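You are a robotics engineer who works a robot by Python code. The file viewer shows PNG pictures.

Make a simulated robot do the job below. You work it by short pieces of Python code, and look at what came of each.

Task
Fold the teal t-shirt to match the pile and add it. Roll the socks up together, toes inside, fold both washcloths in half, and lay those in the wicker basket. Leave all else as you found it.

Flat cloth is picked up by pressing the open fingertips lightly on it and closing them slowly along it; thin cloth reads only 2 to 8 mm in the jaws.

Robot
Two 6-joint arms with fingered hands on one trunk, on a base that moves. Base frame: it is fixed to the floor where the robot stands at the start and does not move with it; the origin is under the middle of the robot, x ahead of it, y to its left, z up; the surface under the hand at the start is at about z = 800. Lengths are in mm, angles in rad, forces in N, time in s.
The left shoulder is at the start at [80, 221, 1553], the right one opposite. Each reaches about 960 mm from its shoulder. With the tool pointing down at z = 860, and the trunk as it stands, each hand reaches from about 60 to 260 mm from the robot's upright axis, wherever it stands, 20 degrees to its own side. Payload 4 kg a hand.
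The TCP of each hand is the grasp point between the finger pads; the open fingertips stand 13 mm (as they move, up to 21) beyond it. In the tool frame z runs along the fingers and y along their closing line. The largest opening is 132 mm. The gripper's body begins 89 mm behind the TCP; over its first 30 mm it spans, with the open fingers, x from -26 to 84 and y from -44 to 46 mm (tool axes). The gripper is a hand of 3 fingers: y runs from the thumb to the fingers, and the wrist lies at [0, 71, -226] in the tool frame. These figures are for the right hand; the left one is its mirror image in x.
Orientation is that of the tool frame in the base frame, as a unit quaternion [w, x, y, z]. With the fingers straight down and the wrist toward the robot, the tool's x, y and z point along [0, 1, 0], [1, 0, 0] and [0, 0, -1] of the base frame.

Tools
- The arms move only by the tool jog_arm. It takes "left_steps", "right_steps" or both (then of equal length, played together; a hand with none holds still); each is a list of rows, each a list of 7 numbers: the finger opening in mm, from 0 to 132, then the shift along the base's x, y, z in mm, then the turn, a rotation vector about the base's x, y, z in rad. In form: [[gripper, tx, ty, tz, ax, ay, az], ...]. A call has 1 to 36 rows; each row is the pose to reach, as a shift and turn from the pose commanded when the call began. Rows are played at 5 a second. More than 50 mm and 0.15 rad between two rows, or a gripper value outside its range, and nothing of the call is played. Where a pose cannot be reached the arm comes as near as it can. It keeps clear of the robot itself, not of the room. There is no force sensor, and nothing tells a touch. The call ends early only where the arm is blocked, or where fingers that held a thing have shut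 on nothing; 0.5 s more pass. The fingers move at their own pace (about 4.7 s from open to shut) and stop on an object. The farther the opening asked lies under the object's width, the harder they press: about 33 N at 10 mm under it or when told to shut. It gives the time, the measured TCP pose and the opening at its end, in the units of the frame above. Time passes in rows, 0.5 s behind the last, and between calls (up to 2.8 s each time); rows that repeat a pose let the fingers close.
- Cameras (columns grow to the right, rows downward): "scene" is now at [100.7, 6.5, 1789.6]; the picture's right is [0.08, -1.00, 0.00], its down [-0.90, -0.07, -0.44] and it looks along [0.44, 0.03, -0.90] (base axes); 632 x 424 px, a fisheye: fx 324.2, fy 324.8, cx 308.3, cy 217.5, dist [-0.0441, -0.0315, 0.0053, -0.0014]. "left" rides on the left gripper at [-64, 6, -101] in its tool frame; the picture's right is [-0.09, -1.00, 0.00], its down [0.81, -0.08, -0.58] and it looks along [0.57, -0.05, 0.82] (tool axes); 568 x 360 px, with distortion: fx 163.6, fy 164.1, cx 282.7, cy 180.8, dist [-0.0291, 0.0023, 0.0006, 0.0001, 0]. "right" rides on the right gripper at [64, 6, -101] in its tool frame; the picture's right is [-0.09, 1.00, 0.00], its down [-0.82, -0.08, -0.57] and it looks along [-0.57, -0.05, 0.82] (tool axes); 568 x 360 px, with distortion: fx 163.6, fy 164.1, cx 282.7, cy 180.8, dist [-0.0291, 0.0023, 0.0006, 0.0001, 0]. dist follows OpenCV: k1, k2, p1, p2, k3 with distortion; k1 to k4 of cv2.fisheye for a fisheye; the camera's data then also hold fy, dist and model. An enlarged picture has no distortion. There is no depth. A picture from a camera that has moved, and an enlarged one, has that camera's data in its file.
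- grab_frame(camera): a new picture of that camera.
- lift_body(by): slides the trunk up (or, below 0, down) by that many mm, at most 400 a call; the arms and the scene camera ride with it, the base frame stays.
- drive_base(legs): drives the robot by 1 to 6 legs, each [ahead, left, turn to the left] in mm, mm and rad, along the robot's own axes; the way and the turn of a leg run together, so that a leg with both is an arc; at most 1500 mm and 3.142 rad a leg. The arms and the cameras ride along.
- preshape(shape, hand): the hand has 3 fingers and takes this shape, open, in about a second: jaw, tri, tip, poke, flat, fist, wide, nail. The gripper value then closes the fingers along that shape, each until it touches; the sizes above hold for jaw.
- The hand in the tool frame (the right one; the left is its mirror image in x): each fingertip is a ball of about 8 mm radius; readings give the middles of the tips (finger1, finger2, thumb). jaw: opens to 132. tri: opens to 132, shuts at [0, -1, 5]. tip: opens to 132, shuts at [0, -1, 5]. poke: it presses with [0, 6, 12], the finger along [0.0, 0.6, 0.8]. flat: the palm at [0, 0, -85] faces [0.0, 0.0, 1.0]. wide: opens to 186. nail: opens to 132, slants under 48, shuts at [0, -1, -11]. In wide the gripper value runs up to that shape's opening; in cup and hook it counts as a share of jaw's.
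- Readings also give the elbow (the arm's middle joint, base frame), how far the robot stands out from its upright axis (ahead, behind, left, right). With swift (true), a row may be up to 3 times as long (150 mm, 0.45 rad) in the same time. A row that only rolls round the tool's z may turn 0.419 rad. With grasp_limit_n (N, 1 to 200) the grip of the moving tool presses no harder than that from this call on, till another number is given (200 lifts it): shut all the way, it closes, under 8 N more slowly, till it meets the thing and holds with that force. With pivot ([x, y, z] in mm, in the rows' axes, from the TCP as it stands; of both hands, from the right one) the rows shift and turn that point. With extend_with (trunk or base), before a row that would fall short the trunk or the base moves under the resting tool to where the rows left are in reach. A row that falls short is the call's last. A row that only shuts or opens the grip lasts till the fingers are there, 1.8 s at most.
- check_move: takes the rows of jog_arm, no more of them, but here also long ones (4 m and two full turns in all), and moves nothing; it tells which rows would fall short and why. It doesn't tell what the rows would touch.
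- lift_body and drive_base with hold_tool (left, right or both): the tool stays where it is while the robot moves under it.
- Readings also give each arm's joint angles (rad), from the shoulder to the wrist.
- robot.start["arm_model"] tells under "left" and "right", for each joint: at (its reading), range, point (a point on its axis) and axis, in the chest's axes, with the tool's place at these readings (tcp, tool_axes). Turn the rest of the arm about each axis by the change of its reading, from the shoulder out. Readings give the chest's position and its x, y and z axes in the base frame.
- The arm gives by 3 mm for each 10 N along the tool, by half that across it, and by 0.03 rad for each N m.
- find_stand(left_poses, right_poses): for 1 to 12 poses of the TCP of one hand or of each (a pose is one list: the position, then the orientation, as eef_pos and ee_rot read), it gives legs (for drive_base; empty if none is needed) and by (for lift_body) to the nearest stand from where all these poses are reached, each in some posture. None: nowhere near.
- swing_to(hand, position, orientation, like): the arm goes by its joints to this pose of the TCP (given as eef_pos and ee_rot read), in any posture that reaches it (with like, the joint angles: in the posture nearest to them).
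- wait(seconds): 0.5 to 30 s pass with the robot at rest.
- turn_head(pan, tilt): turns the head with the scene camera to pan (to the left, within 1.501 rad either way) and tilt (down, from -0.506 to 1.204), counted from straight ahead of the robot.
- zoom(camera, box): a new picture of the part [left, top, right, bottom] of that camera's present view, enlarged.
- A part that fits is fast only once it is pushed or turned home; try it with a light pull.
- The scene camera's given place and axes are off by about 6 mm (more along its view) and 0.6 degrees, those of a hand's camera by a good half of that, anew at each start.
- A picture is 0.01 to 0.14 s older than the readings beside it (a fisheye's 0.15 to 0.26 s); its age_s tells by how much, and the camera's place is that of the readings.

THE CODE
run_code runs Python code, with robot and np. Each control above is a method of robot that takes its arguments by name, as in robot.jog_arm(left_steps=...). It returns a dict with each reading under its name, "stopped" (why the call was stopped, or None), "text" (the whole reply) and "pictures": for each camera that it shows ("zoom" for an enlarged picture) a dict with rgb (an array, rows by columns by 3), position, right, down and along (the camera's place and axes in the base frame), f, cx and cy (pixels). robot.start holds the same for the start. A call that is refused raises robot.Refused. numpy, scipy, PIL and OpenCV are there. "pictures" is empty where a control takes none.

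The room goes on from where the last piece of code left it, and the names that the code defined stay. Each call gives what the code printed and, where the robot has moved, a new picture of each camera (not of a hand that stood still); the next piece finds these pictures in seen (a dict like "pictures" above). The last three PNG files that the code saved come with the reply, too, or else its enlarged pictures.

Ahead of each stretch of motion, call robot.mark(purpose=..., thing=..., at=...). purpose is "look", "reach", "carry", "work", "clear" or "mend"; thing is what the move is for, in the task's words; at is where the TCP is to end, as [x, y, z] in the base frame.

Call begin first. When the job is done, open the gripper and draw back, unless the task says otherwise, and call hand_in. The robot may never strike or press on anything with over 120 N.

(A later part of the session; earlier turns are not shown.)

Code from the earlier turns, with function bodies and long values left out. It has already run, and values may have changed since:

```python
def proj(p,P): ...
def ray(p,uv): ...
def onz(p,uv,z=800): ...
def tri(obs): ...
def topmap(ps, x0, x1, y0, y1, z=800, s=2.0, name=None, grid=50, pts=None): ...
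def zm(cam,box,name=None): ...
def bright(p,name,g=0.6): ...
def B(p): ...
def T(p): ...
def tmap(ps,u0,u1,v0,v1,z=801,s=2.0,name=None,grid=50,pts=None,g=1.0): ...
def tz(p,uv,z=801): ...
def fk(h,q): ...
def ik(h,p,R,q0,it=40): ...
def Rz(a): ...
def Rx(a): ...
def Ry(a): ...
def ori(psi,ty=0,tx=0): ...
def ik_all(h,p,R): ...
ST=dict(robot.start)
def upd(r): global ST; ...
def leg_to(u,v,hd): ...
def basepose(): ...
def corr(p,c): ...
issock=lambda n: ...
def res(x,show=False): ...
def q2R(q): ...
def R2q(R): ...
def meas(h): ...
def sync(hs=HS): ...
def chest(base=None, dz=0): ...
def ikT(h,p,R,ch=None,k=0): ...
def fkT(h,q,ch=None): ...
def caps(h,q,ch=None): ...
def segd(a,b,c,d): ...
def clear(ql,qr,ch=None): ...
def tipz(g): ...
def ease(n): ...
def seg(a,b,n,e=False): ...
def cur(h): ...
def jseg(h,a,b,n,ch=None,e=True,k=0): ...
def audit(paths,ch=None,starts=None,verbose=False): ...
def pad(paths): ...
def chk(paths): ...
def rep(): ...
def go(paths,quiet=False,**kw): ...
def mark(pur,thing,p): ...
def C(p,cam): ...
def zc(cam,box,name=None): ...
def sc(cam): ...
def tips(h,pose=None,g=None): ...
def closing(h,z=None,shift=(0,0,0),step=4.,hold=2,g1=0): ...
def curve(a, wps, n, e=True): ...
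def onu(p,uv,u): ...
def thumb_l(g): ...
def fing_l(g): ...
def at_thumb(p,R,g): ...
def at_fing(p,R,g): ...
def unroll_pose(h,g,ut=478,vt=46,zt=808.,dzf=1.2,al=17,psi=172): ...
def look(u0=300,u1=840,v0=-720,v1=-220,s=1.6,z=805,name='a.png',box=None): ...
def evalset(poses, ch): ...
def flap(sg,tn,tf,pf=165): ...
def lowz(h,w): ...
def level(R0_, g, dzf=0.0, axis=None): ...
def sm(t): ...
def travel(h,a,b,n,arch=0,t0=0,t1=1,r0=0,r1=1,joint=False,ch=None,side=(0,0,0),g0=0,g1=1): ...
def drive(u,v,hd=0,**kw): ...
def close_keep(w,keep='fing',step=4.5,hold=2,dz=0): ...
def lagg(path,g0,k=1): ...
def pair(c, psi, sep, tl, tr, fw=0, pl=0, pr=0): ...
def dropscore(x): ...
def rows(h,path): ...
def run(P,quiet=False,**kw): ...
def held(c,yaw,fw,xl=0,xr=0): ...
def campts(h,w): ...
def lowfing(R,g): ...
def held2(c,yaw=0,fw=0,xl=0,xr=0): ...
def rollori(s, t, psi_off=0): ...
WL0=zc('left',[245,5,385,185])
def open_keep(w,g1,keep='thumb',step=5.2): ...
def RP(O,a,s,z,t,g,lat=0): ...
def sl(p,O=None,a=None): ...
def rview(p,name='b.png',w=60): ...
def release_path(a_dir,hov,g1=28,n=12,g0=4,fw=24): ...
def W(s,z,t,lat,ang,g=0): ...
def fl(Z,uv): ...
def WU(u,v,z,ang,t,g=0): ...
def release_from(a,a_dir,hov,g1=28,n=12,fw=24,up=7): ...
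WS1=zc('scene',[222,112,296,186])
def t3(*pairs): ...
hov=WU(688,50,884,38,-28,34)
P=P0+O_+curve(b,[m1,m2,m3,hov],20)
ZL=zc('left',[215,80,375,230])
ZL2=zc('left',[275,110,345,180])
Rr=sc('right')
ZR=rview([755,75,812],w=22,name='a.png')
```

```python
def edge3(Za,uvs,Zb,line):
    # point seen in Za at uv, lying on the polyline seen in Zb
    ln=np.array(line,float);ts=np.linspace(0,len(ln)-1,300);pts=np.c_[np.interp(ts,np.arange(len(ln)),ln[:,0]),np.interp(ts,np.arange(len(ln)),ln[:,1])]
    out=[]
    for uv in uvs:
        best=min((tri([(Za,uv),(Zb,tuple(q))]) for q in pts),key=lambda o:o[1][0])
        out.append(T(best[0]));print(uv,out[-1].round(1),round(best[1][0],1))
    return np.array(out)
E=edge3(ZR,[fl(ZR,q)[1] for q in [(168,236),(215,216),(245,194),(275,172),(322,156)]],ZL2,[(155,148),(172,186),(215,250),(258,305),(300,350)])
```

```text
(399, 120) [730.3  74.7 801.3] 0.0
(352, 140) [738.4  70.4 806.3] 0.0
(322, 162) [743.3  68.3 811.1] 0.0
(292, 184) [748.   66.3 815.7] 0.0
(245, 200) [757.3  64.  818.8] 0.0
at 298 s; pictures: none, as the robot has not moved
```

```python
g=24;R=rollori(68,-36)
ws=at_fing([752,54,809.5],R,g);wg=at_fing([760,81,810.5],R,g)
print(tips('left',ws[:2],g).round(1),tips('left',wg[:2],g).round(1),lowz('left',ws))
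a=cur('left')
P=curve(a,[(ws[0]+[-10,-3,30],rollori(62,-35),g),(ws[0]+[-1,-2,5],R,g),(ws[0]+[1,4,0],R,g),wg],13)
Cl=close_keep(wg,'fing',hold=2,dz=3)
P+=Cl
print([tuple(tips('left',w[:2],w[2])[:2].mean(0).round().astype(int).tolist()) for w in P])
audit({'left':P})
mark('reach','pink washcloth',wg[0])
r=run({'left':P})
ZL=zc('left',[210,100,370,250]);bright(ZL,'a.png',0.7)
ZR=rview([755,75,812],w=30,name='b.png')
```

```text
[[763.3  49.8 809.5]
 [741.   58.8 809.5]
 [764.   83.7 834. ]] [[771.3  76.8 810.5]
 [749.   85.8 810.5]
 [772.  110.7 835. ]] 801.3824429495414
[(679, 39, 868), (686, 41, 867), (695, 43, 865), (704, 45, 863), (714, 47, 859), (724, 49, 853), (732, 50, 847), (741, 52, 840), (747, 52, 826), (752, 53, 813), (755, 64, 810), (758, 73, 810), (760, 81, 811), (760, 81, 811), (760, 81, 812), (760, 81, 812), (760, 81, 813), (760, 81, 814), (760, 81, 814), (760, 81, 814)]
left n 20 step 15 mm 0.066 rad, dq 0.21, margin 0.58, |j6|min 1.10 bad [6, 7, 8, 9, 10, 11, 12, 13, 14, 15, 16, 17, 18, 19]
arm clearance 160 at 2
NOT RUN: left hand would fall short: row 8, 9, 10, 11, 12, 13, 14, 15, 16, 17, 18, 19, 20 (row 8: the arm is stretched; short by 12.0 mm and 0.07 rad; the last pose is in reach with the trunk moved by -250.0 mm; with extend_with the robot looks for a place from which the rows are in reach)
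left n 20 step 15 mm 0.066 rad, dq 0.21, margin 0.58, |j6|min 1.10 bad [6, 7, 8, 9, 10, 11, 12, 13, 14, 15, 16, 17, 18, 19]
arm clearance 160 at 2
at 298 s; pictures: scene, a.png, b.png
```

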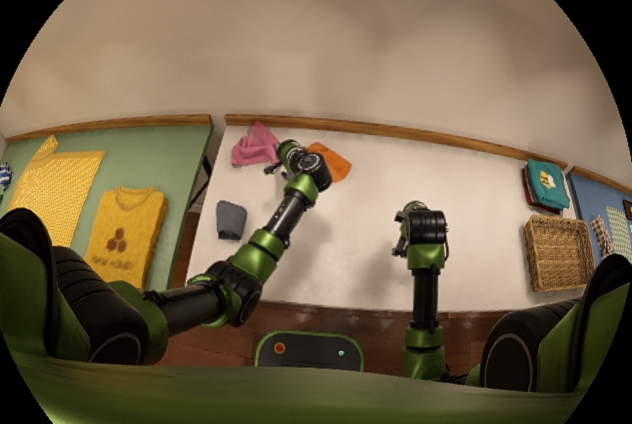

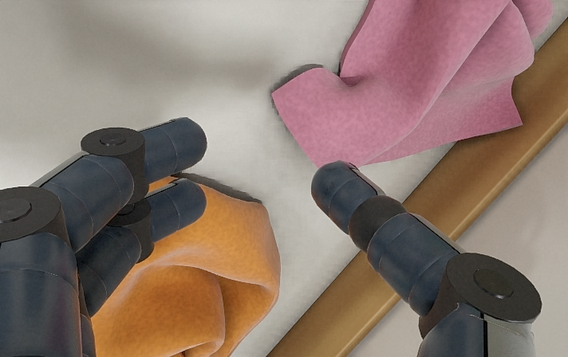

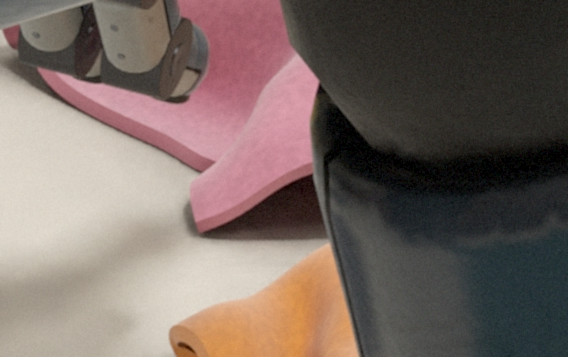

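```python
for bu in(90,105,120):
    ch=chest((bu,-95,0.016))
    print(bu,[None if s is None else (s[0].round(2),round(s[1].min(),2)) for s in [ikT('left',wg[0],wg[1],ch),ikT('left',ws[0],ws[1],ch)]])
# hang poses: relative to base
def hori(h,d,t,out):
    # d: heading of the thumb side (deg), t: wrist ahead(+)/behind(-), out: wrist outward
    return Rz(d)@Ry(t)@Rx(-out if h=='left' else out)@ori(180)
for dz in (0,105):
  ch=chest((105,-95,0),dz)
  for uu in (520,600):
    for (d,t,o) in [(20,-20,20),(20,0,30),(10,-30,20),(30,-30,0),(0,-20,40)]:
        s=ikT('left',[uu,-60,1230],hori('left',d,t,o),ch)
        print(dz,uu,d,t,o,None if s is None else (s[0].round(2),round(s[1].min(),2)))
```

```text
90 [None, None]
105 [None, None]
120 [None, None]
0 520 20 -20 20 (array([-0.73,  0.19,  0.  ,  2.66, -0.71, -1.83, -2.57]), np.float64(-0.1))
0 520 20 0 30 (array([-0.42,  0.29,  0.  ,  2.63, -0.2 , -2.08, -2.35]), np.float64(-0.07))
0 520 10 -30 20 (array([-0.72,  0.03,  0.  ,  2.73, -0.58, -1.56, -2.61]), np.float64(-0.17))
0 520 30 -30 0 (array([-0.97,  0.29,  0.  ,  2.39, -1.35, -1.84, -2.66]), np.float64(0.16))
0 520 0 -20 40 (array([-0.19,  0.  ,  0.  ,  2.71,  0.34, -1.5 , -2.59]), np.float64(-0.14))
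0 600 20 -20 20 (array([-0.56,  0.3 ,  0.  ,  2.47, -0.54, -1.72, -2.56]), np.float64(0.1))
0 600 20 0 30 (array([-0.32,  0.39,  0.  ,  2.4 , -0.11, -1.95, -2.36]), np.float64(0.06))
0 600 10 -30 20 (array([-0.53,  0.16,  0.  ,  2.54, -0.41, -1.47, -2.65]), np.float64(0.02))
0 600 30 -30 0 (array([-0.8 ,  0.38,  0.  ,  2.23, -1.18, -1.74, -2.62]), np.float64(0.26))
0 600 0 -20 40 (array([-0.14,  0.17,  0.  ,  2.48,  0.39, -1.45, -2.64]), np.float64(0.08))
105 520 20 -20 20 (array([-0.73, -0.14,  0.  ,  2.55, -0.68, -1.48, -2.28]), np.float64(0.02))
105 520 20 0 30 (array([-0.42, -0.06,  0.  ,  2.54, -0.18, -1.65, -2.27]), np.float64(0.02))
105 520 10 -30 20 (array([-0.72, -0.29,  0.  ,  2.58, -0.64, -1.16, -2.33]), np.float64(-0.01))
105 520 30 -30 0 (array([-0.97,  0.05,  0.  ,  2.28, -1.27, -1.75, -2.32]), np.float64(0.25))
105 520 0 -20 40 (array([-0.19, -0.3 ,  0.  ,  2.55,  0.38, -1.06, -2.76]), np.float64(0.02))
105 600 20 -20 20 (array([-0.56,  0.02,  0.  ,  2.37, -0.54, -1.41, -2.37]), np.float64(0.19))
105 600 20 0 30 (array([-0.32,  0.12,  0.  ,  2.33, -0.1 , -1.61, -2.33]), np.float64(0.23))
105 600 10 -30 20 (array([-0.53, -0.11,  0.  ,  2.41, -0.45, -1.11, -2.48]), np.float64(0.15))
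105 600 30 -30 0 (array([-0.8 ,  0.17,  0.  ,  2.13, -1.15, -1.62, -2.33]), np.float64(0.39))
105 600 0 -20 40 (array([-0.14, -0.08,  0.  ,  2.35,  0.43, -1.1 , -2.79]), np.float64(0.21))
at 298 s; pictures: none, as the robot has not moved
```

```python
for bu,bv,hd,dz in [(130,-95,0,0),(130,-170,0,0),(130,-230,0,0),(120,-170,-0.15,0),(120,-120,-0.2,0),(120,-95,-0.3,0),(130,-95,0,-60),(130,-170,0,-40)]:
    ch=chest((bu,bv,hd),dz)
    print(bu,bv,hd,dz,[None if s is None else (s[0].round(2).tolist(),round(s[1].min(),2)) for s in [ikT('left',wg[0],wg[1],ch),ikT('left',ws[0],ws[1],ch)]])
print({k:ST[k] for k in ST if 'stand' in k or 'out' in k})
```

```text
130 -95 0 0 [([-0.41, 0.61, 0.0, 0.47, -1.35, -1.48, -1.08], np.float64(0.43)), ([-0.46, 0.66, 0.0, 0.37, -1.33, -1.51, -1.02], np.float64(0.33))]
130 -170 0 0 [([-0.27, 0.46, 0.0, 0.73, -1.39, -1.38, -1.22], np.float64(0.63)), ([-0.33, 0.46, 0.0, 0.72, -1.37, -1.43, -1.2], np.float64(0.58))]
130 -230 0 0 [([-0.15, 0.4, 0.0, 0.82, -1.42, -1.28, -1.27], np.float64(0.73)), ([-0.21, 0.39, 0.0, 0.83, -1.4, -1.33, -1.27], np.float64(0.68))]
120 -170 -0.15 0 [([-0.11, 0.35, 0.0, 0.9, -1.38, -1.37, -1.29], np.float64(0.63)), ([-0.16, 0.36, 0.0, 0.89, -1.36, -1.43, -1.27], np.float64(0.58))]
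120 -120 -0.2 0 [([-0.15, 0.37, 0.0, 0.88, -1.35, -1.46, -1.26], np.float64(0.55)), ([-0.21, 0.38, 0.0, 0.86, -1.34, -1.51, -1.24], np.float64(0.5))]
120 -95 -0.3 0 [([-0.09, 0.32, 0.0, 0.96, -1.34, -1.5, -1.28], np.float64(0.5)), ([-0.15, 0.33, 0.0, 0.93, -1.32, -1.55, -1.25], np.float64(0.45))]
130 -95 0 -60 [([-0.41, 0.46, 0.0, 0.92, -1.33, -1.55, -1.38], np.float64(0.46)), ([-0.46, 0.48, 0.0, 0.89, -1.32, -1.59, -1.35], np.float64(0.41))]
130 -170 0 -40 [([-0.27, 0.39, 0.0, 0.97, -1.36, -1.41, -1.39], np.float64(0.6)), ([-0.33, 0.39, 0.0, 0.96, -1.35, -1.46, -1.37], np.float64(0.54))]
{'stands out': [700.0, 290.0, 320.0, 300.0], "left joints allow a turn about the tool's z of": [0.873, -5.236], "right joints allow a turn about the tool's z of": [1.396, 0.0], 'left hand out of reach, approached as far as the arm can': "row 15 (row 15: the arm would meet the robot's body; short by 11.0 mm and 0.0 rad)"}
at 298 s; pictures: none, as the robot has not moved
```

```python
mark('reach','pink washcloth',wg[0])
r=drive(125,-170,0,hold_tool='left');rep()
L=sc('left');ZL=zc('left',[215,80,375,230]);bright(ZL,'a.png',0.7)
tmap([L,ZL],680,840,0,160,z=812,s=5,name='b.png',g=0.7,pts=np.r_[tips('left',ws[:2],g),tips('left',wg[:2],g)],grid=20)
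```

```text
None base [ 1.26622e+02 -1.69084e+02  4.00000e-03]
left pos [690.1  51.1 883.5] err [0. 0. 0.] rot err [0. 0. 0.] gap 33.8 [[-12.8, 26.1, 4.6], [12.5, 26.0, 4.9], [-0.8, -25.8, 4.2]]
right pos [ 559.9 -381.8  904.1] err [0. 0. 0.] rot err [0. 0. 0.] gap 50.4 [[11.4, 33.8, 5.1], [-12.6, 33.0, 4.6], [-0.2, -33.6, 4.1]]
t 301.6 chest z 1447.4 base [ 1.26622e+02 -1.69084e+02  4.00000e-03]
at 302 s; pictures: scene, right, a.png, b.png
```

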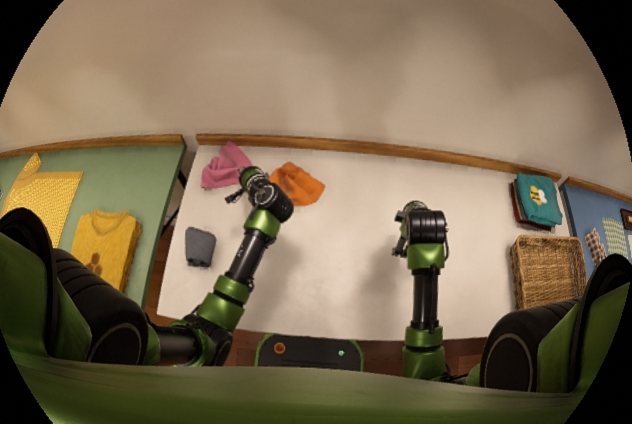

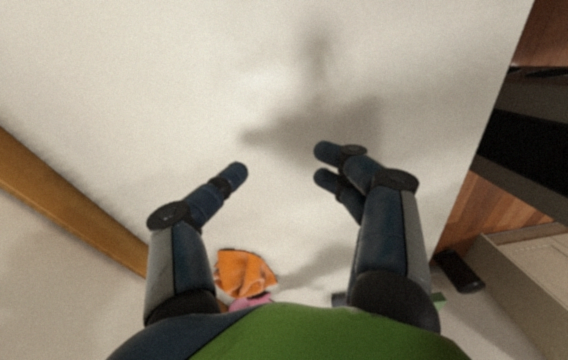

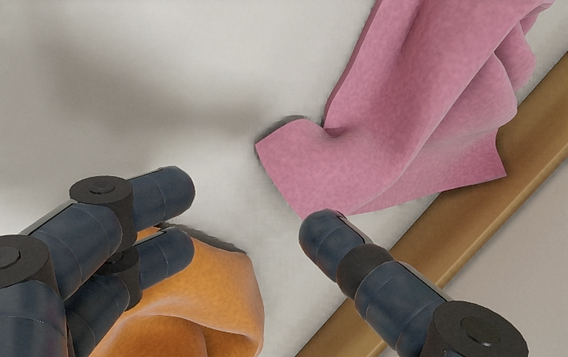

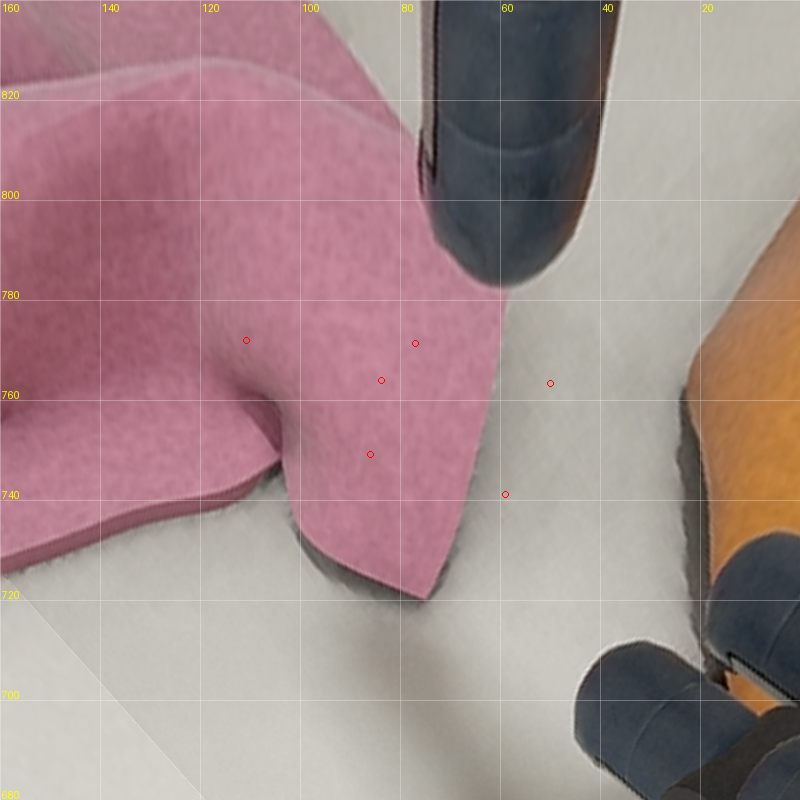

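```python
g=24;R=rollori(68,-36)
ws=at_fing([751,50,809.5],R,g);wg=at_fing([759,79,810.5],R,g)
a=cur('left')
P=curve(a,[(ws[0]+[-8,0,28],rollori(62,-35),g),(ws[0]+[-1,-1,5],R,g),(ws[0]+[1,4,0],R,g),wg],14)
P+=close_keep(wg,'fing',hold=2,dz=3)
print([tuple(tips('left',w[:2],w[2])[:2].mean(0).round().astype(int).tolist()) for w in P])
audit({'left':P})
mark('reach','pink washcloth',wg[0])
r=run({'left':P})
ZL=zc('left',[210,100,370,250]);bright(ZL,'a.png',0.7)
z=look(640,940,-50,250,s=2.5,name='c.png',z=812)
```

```text
[(681, 41, 867), (688, 42, 867), (696, 44, 865), (705, 46, 863), (714, 47, 859), (723, 49, 854), (731, 50, 848), (738, 50, 842), (744, 50, 834), (748, 50, 820), (752, 53, 810), (755, 63, 810), (757, 71, 810), (759, 79, 811), (759, 79, 811), (759, 79, 812), (759, 79, 812), (759, 79, 813), (759, 79, 814), (759, 79, 814), (759, 79, 814)]
left n 21 step 14 mm 0.061 rad, dq 0.17, margin 0.58, |j6|min 1.05 bad []
arm clearance 196 at 8
["left joints allow a turn about the tool's z of: [1.396, -0.524]"]
left pos [760.4  81.9 822.3] err [ 0.2 -0.2  0.2] rot err [ 0.004  0.001 -0.003] gap 7.6 [[-12.1, 7.3, 3.3], [12.1, 1.7, 0.8], [-0.5, 0.2, -1.6]]
right pos [ 559.6 -382.   904.2] err [-0.3 -0.1  0.1] rot err [-0.002 -0.001 -0.   ] gap 50.4 [[11.4, 33.8, 5.1], [-12.6, 33.0, 4.6], [-0.2, -33.6, 4.1]]
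t 305.8 chest z 1447.4 base [ 1.26718e+02 -1.69111e+02  4.00000e-03]
at 306 s; pictures: scene, left, a.png, c.png
```

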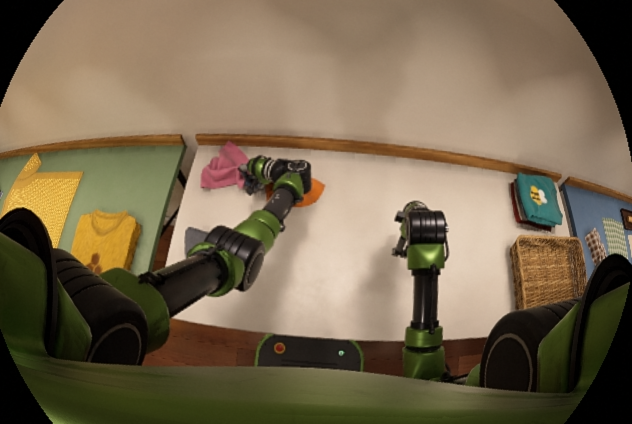

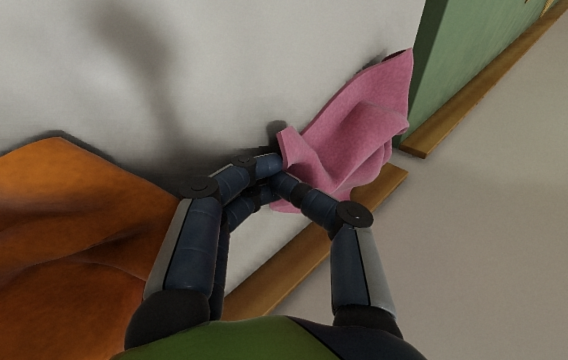

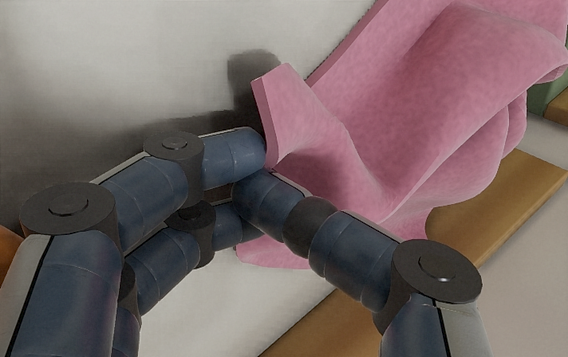

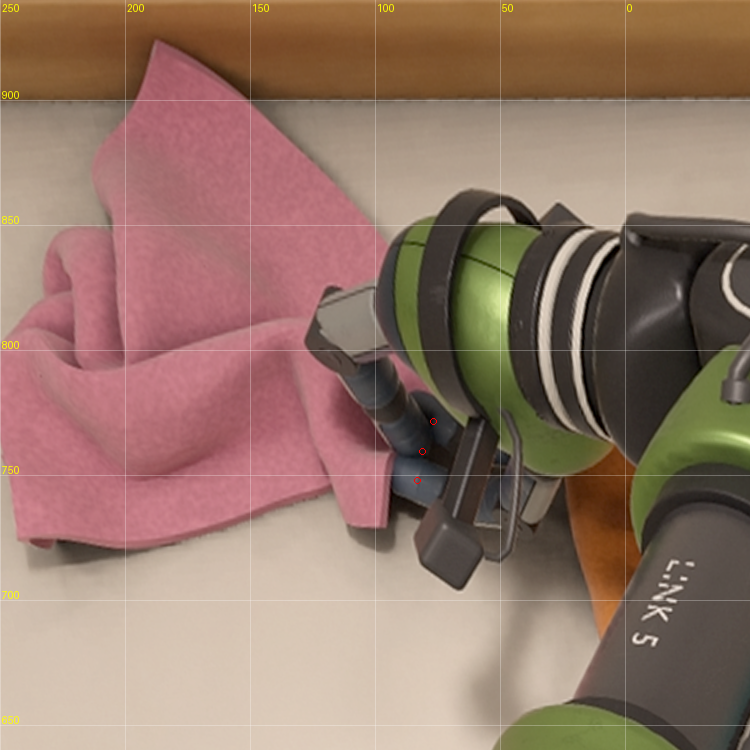

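```python
S=sc('scene');c=proj(S,B([[750,100,820]]))[0]
ZS=zc('scene',[int(c[0]-20),int(c[1]-20),int(c[0]+20),int(c[1]+20)]);bright(ZS,'b.png',0.7)
ZL2=zc('left',[255,110,325,190]);bright(ZL2,'a.png',0.6)
print(tips('left').round(1),T(ZL2['position']))
```

```text
[[747.7  82.8 815.4]
 [771.3  76.5 820.6]
 [759.5  81.1 823.5]] [674.58138964  48.94663161 899.65124134]
at 306 s; pictures: b.png, a.png
```

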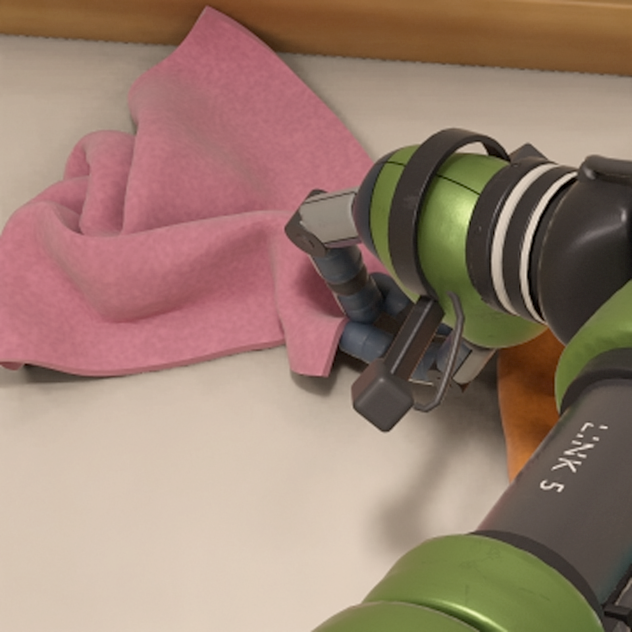

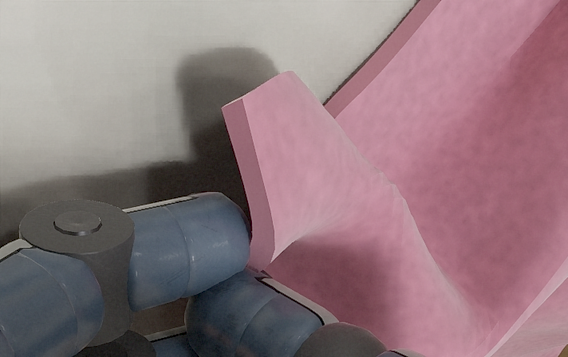

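```python
t3((ZL2,(241,98)),(ZS,(327,375)))
t3((ZL2,(273,250)),(ZS,(335,318)))
t3((ZL2,(292,71)),(ZS,(290,372)))
for z_ in (801,):print(tz(ZL2,(180,62),z_),tz(ZL2,(275,55),z_))
print(proj(ZL2,B(tips('left'))))
print(proj(ZS,B(tips('left'))))
```

```text
[729.5  95.1 814.6] [1. 1.]
[757.3  94.4 816.5] [2.2 2.2]
[741.8 117.1 795.4] [1.9 1.9]
[[728.26032837  93.57164251 801.        ]] [[735.82946727 110.86181984 801.        ]]
[[208.06835224 230.20074029]
 [230.88332545 361.8452872 ]
 [245.73071604 311.18405811]]
[[362.82084997 337.95574682]
 [384.31802314 286.59104062]
 [368.28525491 304.96554543]]
at 306 s; pictures: none, as the robot has not moved
```

```python
a=cur('left')
R=rollori(68,-38)
wb=at_fing([757,66,810],R,28)
P=open_keep((a[0],a[1],0),28,'fing')
P+=seg(P[-1],wb,3)
print([tuple(tips('left',w[:2],w[2])[:2].mean(0).round().astype(int).tolist()) for w in P],lowz('left',wb))
mark('mend','pink washcloth',wb[0])
r=run({'left':P})
S=sc('scene');ZS=zc('scene',[int(c[0]-20),int(c[1]-20),int(c[0]+20),int(c[1]+20)]);bright(ZS,'b.png',0.7)
ZL2=zc('left',[225,95,345,215]);bright(ZL2,'a.png',0.6)
```

```text
[(759, 79, 814), (759, 79, 814), (759, 79, 814), (759, 79, 814), (759, 79, 814), (758, 75, 812), (758, 71, 811), (757, 66, 810)] 801.8768677049349
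["left joints allow a turn about the tool's z of: [1.396, -0.349]"]
left pos [762.5  79.2 827.4] err [0.2 0.2 0. ] rot err [ 0.003 -0.001 -0.003] gap 26.6 [[-12.9, 22.3, 5.0], [12.0, 22.0, 4.8], [-0.2, -23.6, 5.2]]
right pos [ 559.7 -382.1  904.2] err [-0.3 -0.2  0.1] rot err [-0.002 -0.001 -0.   ] gap 50.4 [[11.4, 33.8, 5.1], [-12.6, 33.0, 4.6], [-0.2, -33.6, 4.1]]
t 308.0 chest z 1447.4 base [ 1.26718e+02 -1.69111e+02  4.00000e-03]
at 308 s; pictures: scene, left, b.png, a.png
```

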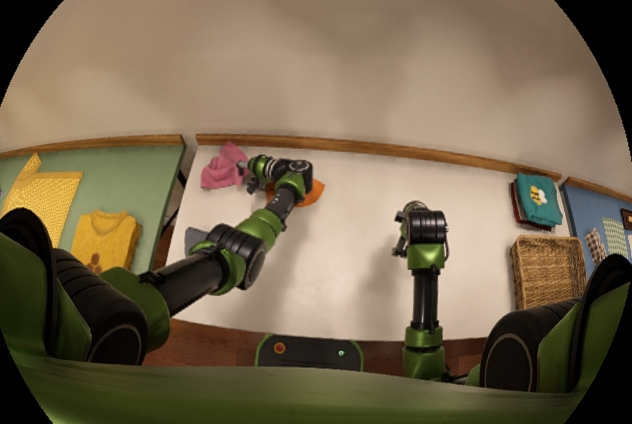

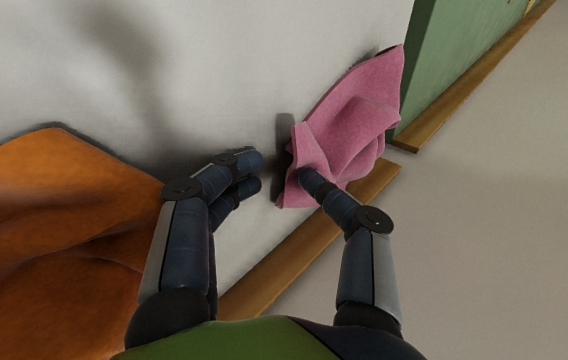

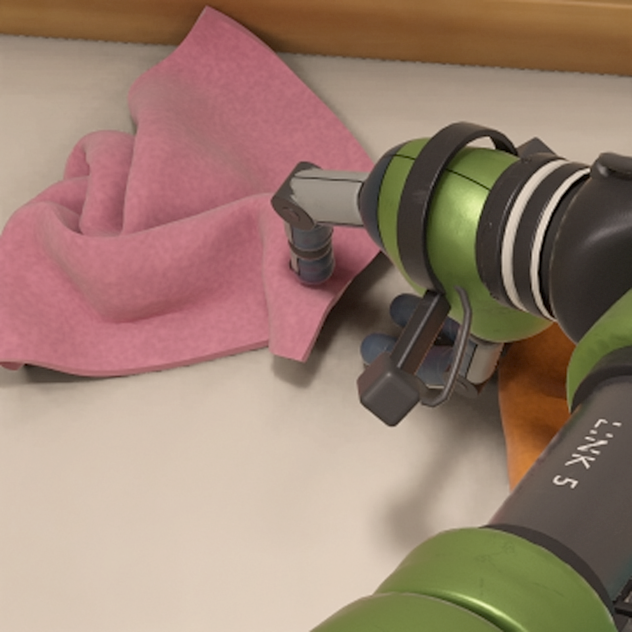

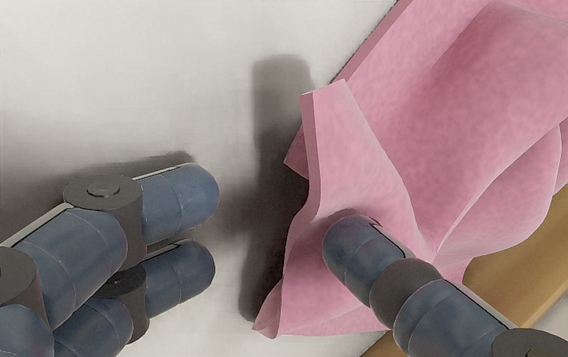

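```python
t3((ZL2,(313,95)),(ZS,(303,361)))
t3((ZL2,(344,81)),(ZS,(273,353)))
E=edge3(ZS,[(312,343),(322,322),(340,298),(360,275),(378,258)],ZL2,[(313,95),(317,160),(318,205),(305,235),(290,245),(283,290),(280,335)])
print(tips('left').round(1))
```

```text
[733.6 105.1 819.3] [1.7 1.7]
[740.6 121.  812. ] [1.6 1.6]
(312, 343) [739.2 102.2 822.2] 0.0
(322, 322) [748.7  99.2 824.4] 0.0
(340, 298) [758.8  92.3 828.7] 0.0
(360, 275) [779.1  89.2 816.4] 0.0
(378, 258) [785.6  81.6 820.9] 0.0
[[745.1  70.7 809.7]
 [768.2  61.5 810. ]
 [770.5  99.5 837.9]]
at 308 s; pictures: none, as the robot has not moved
```

```python
g=28;R=rollori(64,-38)
wg=at_fing([757,104,810],R,g)
print(tips('left',wg[:2],g).round(1),lowz('left',wg))
P=seg(cur('left'),wg,5,True)
mark('mend','pink washcloth',wg[0])
r=run({'left':P})
S=sc('scene');ZS=zc('scene',[int(c[0]-20),int(c[1]-20),int(c[0]+20),int(c[1]+20)]);bright(ZS,'b.png',0.7)
ZL2=zc('left',[215,95,335,215]);bright(ZL2,'a.png',0.6)
```

```text
[[767.9  99.1 810. ]
 [746.4 109.6 810. ]
 [772.  134.8 838.1]] 801.8768677049349
["left joints allow a turn about the tool's z of: [1.222, -4.712]"]
left pos [763.3 116.5 827.4] err [ 0.1 -0.2  0. ] rot err [0.002 0.003 0.   ] gap 26.6 [[-12.9, 22.3, 5.0], [12.0, 22.0, 4.8], [-0.2, -23.6, 5.2]]
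right pos [ 559.7 -381.9  904.2] err [-0.2 -0.   0.1] rot err [-0.002 -0.001 -0.   ] gap 50.4 [[11.4, 33.8, 5.1], [-12.6, 33.0, 4.6], [-0.2, -33.6, 4.1]]
t 309.8 chest z 1447.4 base [ 1.26718e+02 -1.69111e+02  4.00000e-03]
at 310 s; pictures: scene, left, b.png, a.png
```

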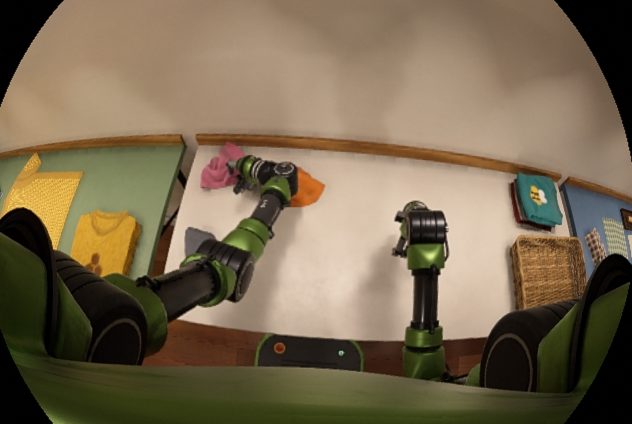

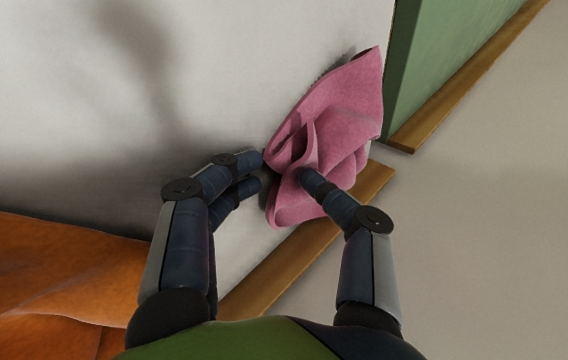

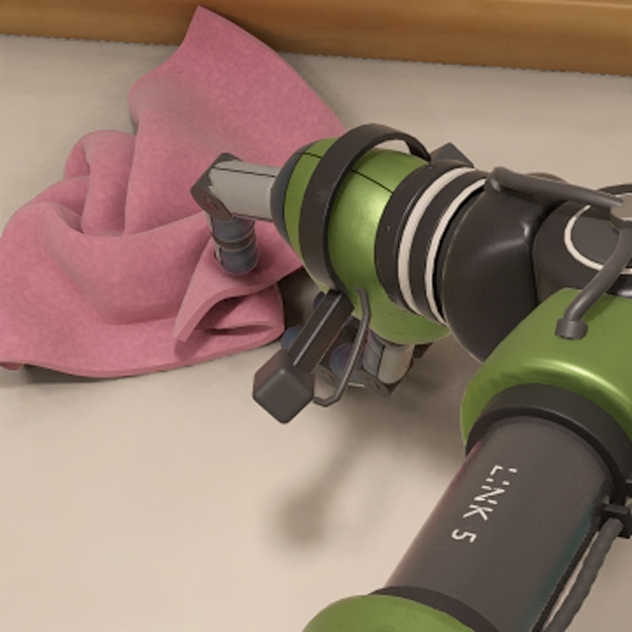

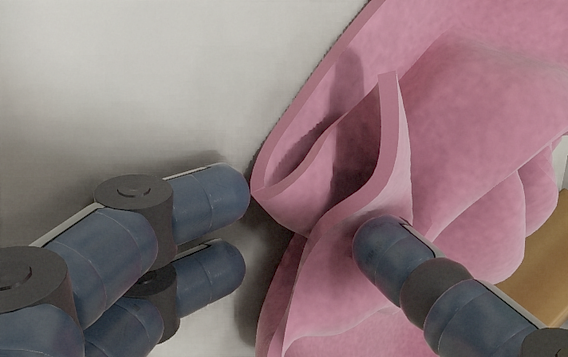

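```python
t3((ZL2,(397,71)),(ZS,(176,341)))
E=edge3(ZS,[(188,322),(203,305),(222,291),(255,284),(295,268)],ZL2,[(397,71),(398,130),(385,185),(345,217),(322,240),(300,280),(285,340)])
p,R=meas('left');print(((E-p)@R).round(1))
print(tips('left').round(1))
E2=edge3(ZS,[(200,342),(235,326),(265,325),(283,333)],ZL2,[(380,80),(340,115),(305,160),(275,185),(255,195)])
print(((E2-p)@R).round(1))
```

```text
[738.8 161.  820. ] [2.2 2.2]
(188, 322) [744.3 157.  823.4] 0.1
(203, 305) [750.3 150.4 828.5] 0.1
(222, 291) [755.8 142.5 832. ] 0.0
(255, 284) [764.  130.9 826.6] 0.0
(295, 268) [776.8 116.7 821.6] 0.1
[[-34.8 -19.6  20.6]
 [-26.5 -20.2  14.5]
 [-18.1 -18.6   8.8]
 [ -5.7  -9.9   8.8]
 [ 12.1  -1.3   8.3]]
[[745.3 109.2 809.8]
 [767.7  98.4 810. ]
 [772.7 136.2 837.9]]
(200, 342) [732.1 147.6 829.3] 0.7
(235, 326) [752.1 140.9 810.2] 0.0
(265, 325) [750.8 126.5 815. ] 0.0
(283, 333) [740.7 114.4 826.2] 0.0
[[-41.7 -12.3   7.4]
 [-20.7  -2.8  24.1]
 [-15.5   4.9  12. ]
 [-19.4  10.1  -6.3]]
at 310 s; pictures: none, as the robot has not moved
```

```python
g=28
m1=at_thumb([776,139,849],rollori(58,-33),g)
m2=at_thumb([773,160,848],rollori(42,-24),g)
print(tips('left',m2[:2],g).round(1))
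P=curve(cur('left'),[m1,m2],7)
audit({'left':P})
mark('mend','pink washcloth',m2[0])
r=run({'left':P})
S=sc('scene');c=proj(S,B([[755,140,825]]))[0];ZS=zc('scene',[int(c[0]-20),int(c[1]-20),int(c[0]+20),int(c[1]+20)]);bright(ZS,'b.png',0.7)
ZL2=zc('left',[215,95,335,215]);bright(ZL2,'a.png',0.6)
```

```text
[[751.4 124.4 828.9]
 [735.3 142.2 828.9]
 [772.9 159.9 847.9]]
left n 7 step 7 mm 0.083 rad, dq 0.11, margin 0.76, |j6|min 0.82 bad []
arm clearance 253 at 0
["left joints allow a turn about the tool's z of: [0.524, -5.411]"]
left pos [755.6 143.8 842.1] err [-0.8 -1.2 -0.3] rot err [-0.001 -0.002 -0.001] gap 26.6 [[-12.9, 22.3, 5.0], [12.0, 22.0, 4.8], [-0.2, -23.6, 5.2]]
right pos [ 559.7 -381.7  904.3] err [-0.3  0.2  0.2] rot err [-0.002 -0.001 -0.   ] gap 50.4 [[11.4, 33.8, 5.1], [-12.6, 33.0, 4.6], [-0.2, -33.6, 4.1]]
t 311.8 chest z 1447.4 base [ 1.26718e+02 -1.69111e+02  4.00000e-03]
at 312 s; pictures: scene, left, b.png, a.png
```

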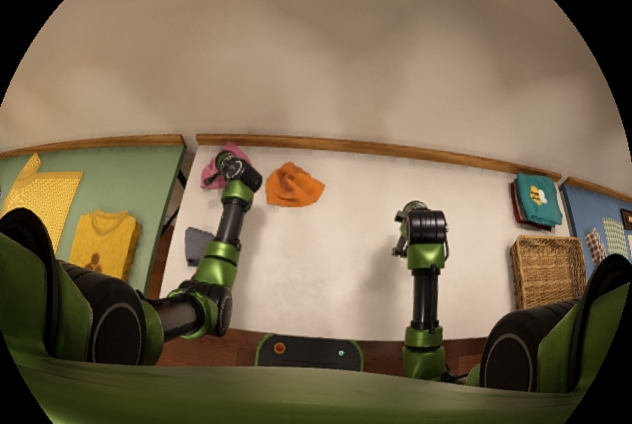

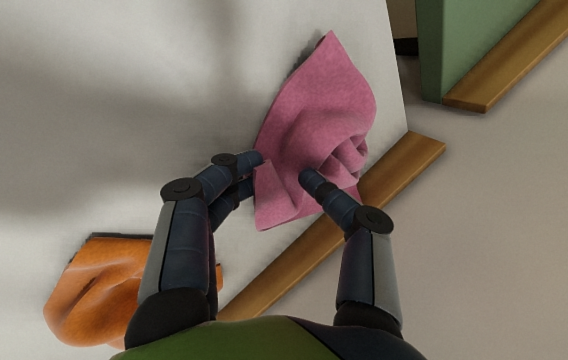

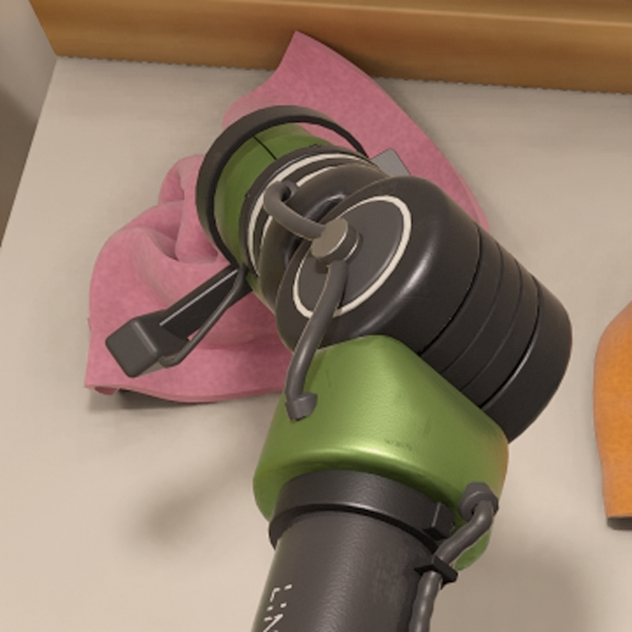

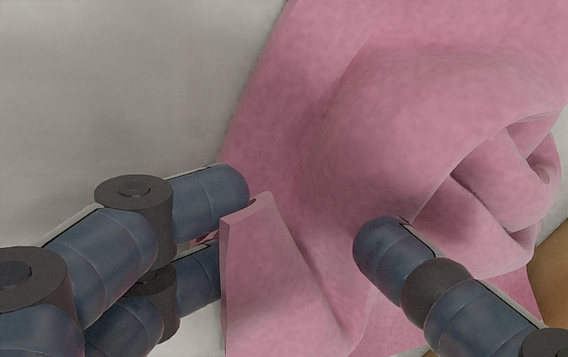

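```python
def intool(Z,uv,h,axis,val):
    p,R=meas(h);o=(T(Z['position'])-p)@R;d=T(ray(Z,uv)[0])@R
    k=(val-o[axis])/d[axis];return o+k*d
for uv in [(229,222),(271,193),(226,290),(227,355),(310,280),(340,350)]:
    print(uv,[intool(ZL2,uv,'left',2,z_).round(1).tolist() for z_ in(-10,0,10)])
ZR=rview([750,130,822],w=22,name='b.png')
ZL=zc('left',[225,130,335,250]);bright(ZL,'a.png',0.6)
```

```text
(229, 222) [[-12.8, 17.5, -10.0], [-6.7, 18.9, 0.0], [-0.6, 20.2, 10.0]]
(271, 193) [[-20.6, 8.9, -10.0], [-15.4, 9.2, 0.0], [-10.2, 9.6, 10.0]]
(226, 290) [[6.1, 18.2, -10.0], [14.4, 19.6, 0.0], [22.6, 21.0, 10.0]]
(227, 355) [[28.2, 18.0, -10.0], [38.9, 19.3, 0.0], [49.6, 20.7, 10.0]]
(310, 280) [[1.2, -1.4, -10.0], [8.9, -2.2, 0.0], [16.6, -3.0, 10.0]]
(340, 350) [[23.5, -11.5, -10.0], [33.6, -13.4, 0.0], [43.8, -15.3, 10.0]]
at 312 s; pictures: b.png, a.png
```

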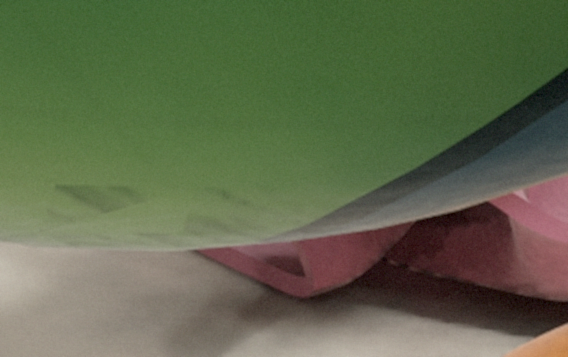

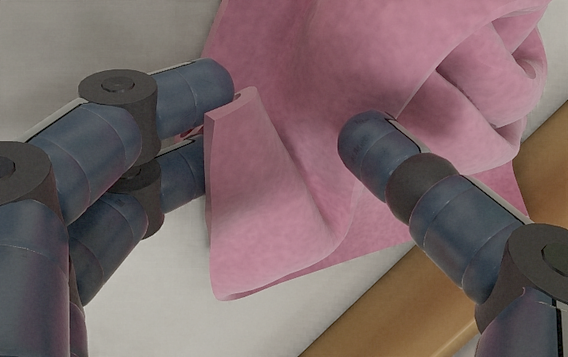

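```python
p,R,g=cur('left')
Cl=close_keep((p,R,g),'fing',hold=2,step=5)
n=len(Cl)
P=[(w[0]+R@np.array([5,0,3])*min(1,(i+1)/3),w[1],w[2]) for i,w in enumerate(Cl)]
mark('mend','pink washcloth',P[-1][0])
r=run({'left':P})
ZL=zc('left',[215,115,345,245]);bright(ZL,'a.png',0.6)
```

```text
["left joints allow a turn about the tool's z of: [0.698, -5.411]"]
left pos [750.8 132.4 833.6] err [-0.3 -1.2 -0.4] rot err [-0.001 -0.002  0.001] gap 10.8 [[-12.2, 6.4, 2.4], [11.2, 7.5, 2.4], [-0.3, -4.4, -1.6]]
right pos [ 559.7 -381.7  904.2] err [-0.3  0.2  0.1] rot err [-0.002 -0.001 -0.   ] gap 50.4 [[11.4, 33.8, 5.1], [-12.6, 33.0, 4.6], [-0.2, -33.6, 4.1]]
t 313.4 chest z 1447.4 base [ 1.26718e+02 -1.69111e+02  4.00000e-03]
at 313 s; pictures: scene, left, a.png
```

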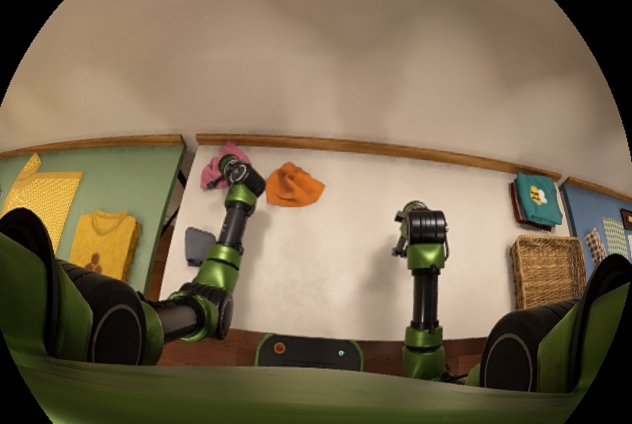

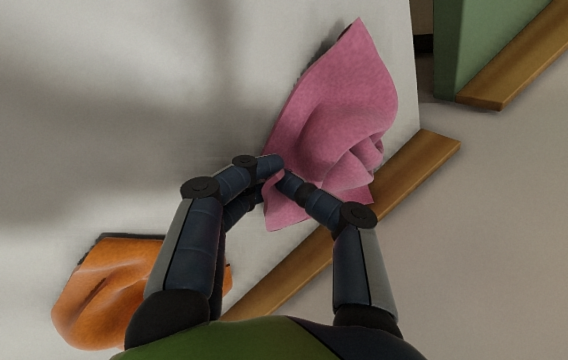

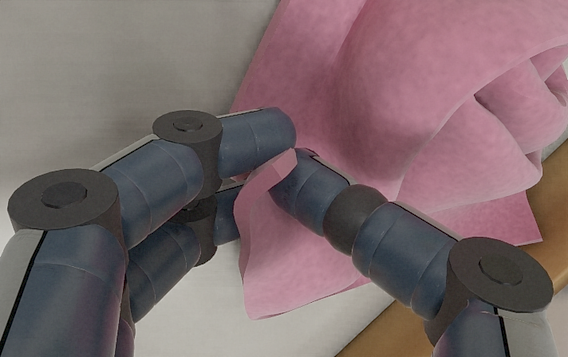

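```python
for p_,d,t,o in [((620,-40,1240),30,-25,0),((620,-40,1240),20,-25,0),((640,-40,1240),20,-15,0),((640,-20,1240),15,-20,-10),((640,-60,1240),10,-25,0)]:
    s=ikT('left',p_,hori('left',d,t,o));print('L',p_,d,t,o,None if s is None else (s[0].round(2),round(s[1].min(),2)))
for p_,d,t,o in [((600,-300,990),0,0,70),((600,-120,990),0,0,70),((600,-120,990),-20,0,70),((600,-120,990),-40,0,70),((600,-120,990),20,0,70),((600,-120,990),0,0,85),((600,-120,990),-20,-20,60),((600,-290,1110),-20,-10,20),((600,-290,1110),-10,-20,10)]:
    s=ikT('right',p_,hori('right',d,t,o));print('R',p_,d,t,o,None if s is None else (s[0].round(2),round(s[1].min(),2)))
print(ST['right_joint angles'])
```

```text
L (620, -40, 1240) 30 -25 0 (array([-0.56,  0.36,  0.  ,  2.41, -0.97, -1.8 , -2.8 ]), np.float64(0.16))
L (620, -40, 1240) 20 -25 0 (array([-0.51,  0.32,  0.  ,  2.48, -0.77, -1.77, -2.88]), np.float64(0.08))
L (640, -40, 1240) 20 -15 0 (array([-0.41,  0.45,  0.  ,  2.36, -0.64, -1.92, -2.9 ]), np.float64(0.08))
L (640, -20, 1240) 15 -20 -10 (array([-0.45,  0.41,  0.  ,  2.37, -0.75, -1.82, -3.04]), np.float64(-0.04))
L (640, -60, 1240) 10 -25 0 (array([-0.47,  0.33,  0.  ,  2.46, -0.58, -1.71, -2.93]), np.float64(0.07))
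R (600, -300, 990) 0 0 70 (array([ 0.37, -0.1 ,  0.  ,  1.77,  1.26, -1.24,  3.11]), np.float64(-0.11))
R (600, -120, 990) 0 0 70 (array([-0.17, -0.14,  0.  ,  1.81,  1.06, -0.75, -2.92]), np.float64(0.08))
R (600, -120, 990) -20 0 70 (array([-0.35, -0.29,  0.  ,  1.94,  0.38, -0.37, -2.19]), np.float64(0.62))
R (600, -120, 990) -40 0 70 (array([-0.64, -0.34,  0.  ,  1.98, -0.97, -0.59, -0.78]), np.float64(0.59))
R (600, -120, 990) 20 0 70 (array([-0.11,  0.05,  0.  ,  1.6 ,  1.23, -1.12,  3.14]), np.float64(-0.14))
R (600, -120, 990) 0 0 85 (array([-0.13, -0.13,  0.  ,  1.64,  1.55, -0.73,  3.05]), np.float64(-0.05))
R (600, -120, 990) -20 -20 60 (array([-0.48, -0.33,  0.  ,  1.98, -0.44, -0.24, -1.73]), np.float64(0.58))
R (600, -290, 1110) -20 -10 20 (array([-0.23, -0.04,  0.  ,  2.47, -0.2 , -1.51, -2.55]), np.float64(0.09))
R (600, -290, 1110) -10 -20 10 (array([-0.33, -0.1 ,  0.  ,  2.49, -0.32, -1.36, -2.71]), np.float64(0.08))
[-0.063, -0.26, 0.0, 2.101, -0.175, -1.162, -2.871]
at 313 s; pictures: none, as the robot has not moved
```

```python
def two(u,vc,z,t,d=15,out=0,sep=236,g=0):
    return {'left':(np.array([u,vc+sep/2,z],float),hori('left',d,t,out),g),'right':(np.array([u,vc-sep/2,z],float),hori('right',-d,t,out),g)}
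for bu in (0,50,100):
  for dz in (0,):
    ch=chest((bu,-540,0),dz)
    for nm,args in [('hang',(700,-540,1110,-15)),('hang2',(620,-540,1110,-15)),('lay',(470,-540,880,-15)),('lay near',(330,-540,880,0)),('top',(580,-540,940,15)),('rel far',(715,-540,830,50)),('rel near',(540,-540,830,50))]:
        o=[]
        for d in (10,20,30):
            e=evalset([two(*args,d=d)],ch);o.append(None if e is None else (round(e[0],2),int(e[1])))
        print(bu,dz,nm,o)
```

```text
0 0 hang [(np.float64(0.21), 76), (np.float64(0.38), 33), (np.float64(0.54), -6)]
0 0 hang2 [(np.float64(0.2), 76), (np.float64(0.35), 33), (np.float64(0.46), -6)]
0 0 lay [(np.float64(0.64), 76), (np.float64(0.67), 34), (np.float64(0.71), -5)]
0 0 lay near [(np.float64(0.4), 96), (np.float64(0.42), 72), (np.float64(0.44), 50)]
0 0 top [(np.float64(0.23), 116), (np.float64(0.39), 113), (np.float64(0.47), 110)]
0 0 rel far [None, None, None]
0 0 rel near [None, (np.float64(0.28), 184), (np.float64(0.43), 188)]
50 0 hang [(np.float64(0.2), 76), (np.float64(0.36), 33), (np.float64(0.5), -6)]
50 0 hang2 [(np.float64(0.2), 76), (np.float64(0.35), 33), (np.float64(0.39), -6)]
50 0 lay [(np.float64(0.54), 77), (np.float64(0.57), 34), (np.float64(0.61), -5)]
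50 0 lay near [(np.float64(0.33), 96), (np.float64(0.35), 73), (np.float64(0.37), 50)]
50 0 top [(np.float64(0.24), 116), (np.float64(0.4), 113), (np.float64(0.41), 110)]
50 0 rel far [None, None, None]
50 0 rel near [(np.float64(0.18), 164), (np.float64(0.31), 184), (np.float64(0.45), 188)]
100 0 hang [(np.float64(0.2), 76), (np.float64(0.35), 33), (np.float64(0.43), -6)]
100 0 hang2 [(np.float64(0.22), 76), (np.float64(0.32), 33), (np.float64(0.33), -6)]
100 0 lay [(np.float64(0.46), 77), (np.float64(0.49), 34), (np.float64(0.53), -5)]
100 0 lay near [(np.float64(0.29), 97), (np.float64(0.3), 73), (np.float64(0.32), 51)]
100 0 top [(np.float64(0.26), 116), (np.float64(0.41), 113), (np.float64(0.37), 110)]
100 0 rel far [None, None, None]
100 0 rel near [(np.float64(0.2), 164), (np.float64(0.33), 184), (np.float64(0.38), 188)]
at 313 s; pictures: none, as the robot has not moved
```

```python
a=cur('left')
def H(h,p,d,t,o,g=0): return (np.array(p,float),hori(h,d,t,o),g)
we=H('left',(725,-45,1262),22,-22,0)
PL=curve(a,[H('left',(756,134,900),41,-24,0),H('left',(760,125,1080),36,-24,0),H('left',(745,60,1228),28,-23,0),we],20)
b=cur('right')
wr=H('right',(690,-330,1000),-18,0,62,56)
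PR=travel('right',b,wr,20)
audit({'left':PL,'right':PR})
mark('work','pink washcloth',we[0])
r=run({'left':PL,'right':PR})
S=sc('scene');c=proj(S,B([[725,-45,1060]]))[0];ZS=zc('scene',[int(c[0]-75),int(c[1]-75),int(c[0]+75),int(c[1]+75)]);bright(ZS,'a.png',0.8)
```

```text
left n 20 step 37 mm 0.029 rad, dq 0.09, margin 0.15, |j6|min 0.85 bad []
right n 20 step 12 mm 0.054 rad, dq 0.06, margin 0.08, |j6|min 0.96 bad []
arm clearance 284 at 19
["left joints allow a turn about the tool's z of: [0.175, -0.873]", "right joints allow a turn about the tool's z of: [1.745, 0.0]"]
left pos [ 725.3  -46.  1262.2] err [ 0.3 -1.   0.2] rot err [-0.    -0.001 -0.001] gap 10.8 [[-12.2, 6.4, 2.4], [11.2, 7.5, 2.4], [-0.3, -4.4, -1.6]]
right pos [ 690.  -329.1 1000. ] err [-0.   0.9  0. ] rot err [ 0.    -0.003 -0.   ] gap 55.4 [[12.1, 34.7, 5.3], [-11.5, 35.0, 5.3], [-0.5, -36.4, 4.5]]
t 318.8 chest z 1447.4 base [ 1.26718e+02 -1.69111e+02  4.00000e-03]
at 319 s; pictures: scene, right, left, a.png
```

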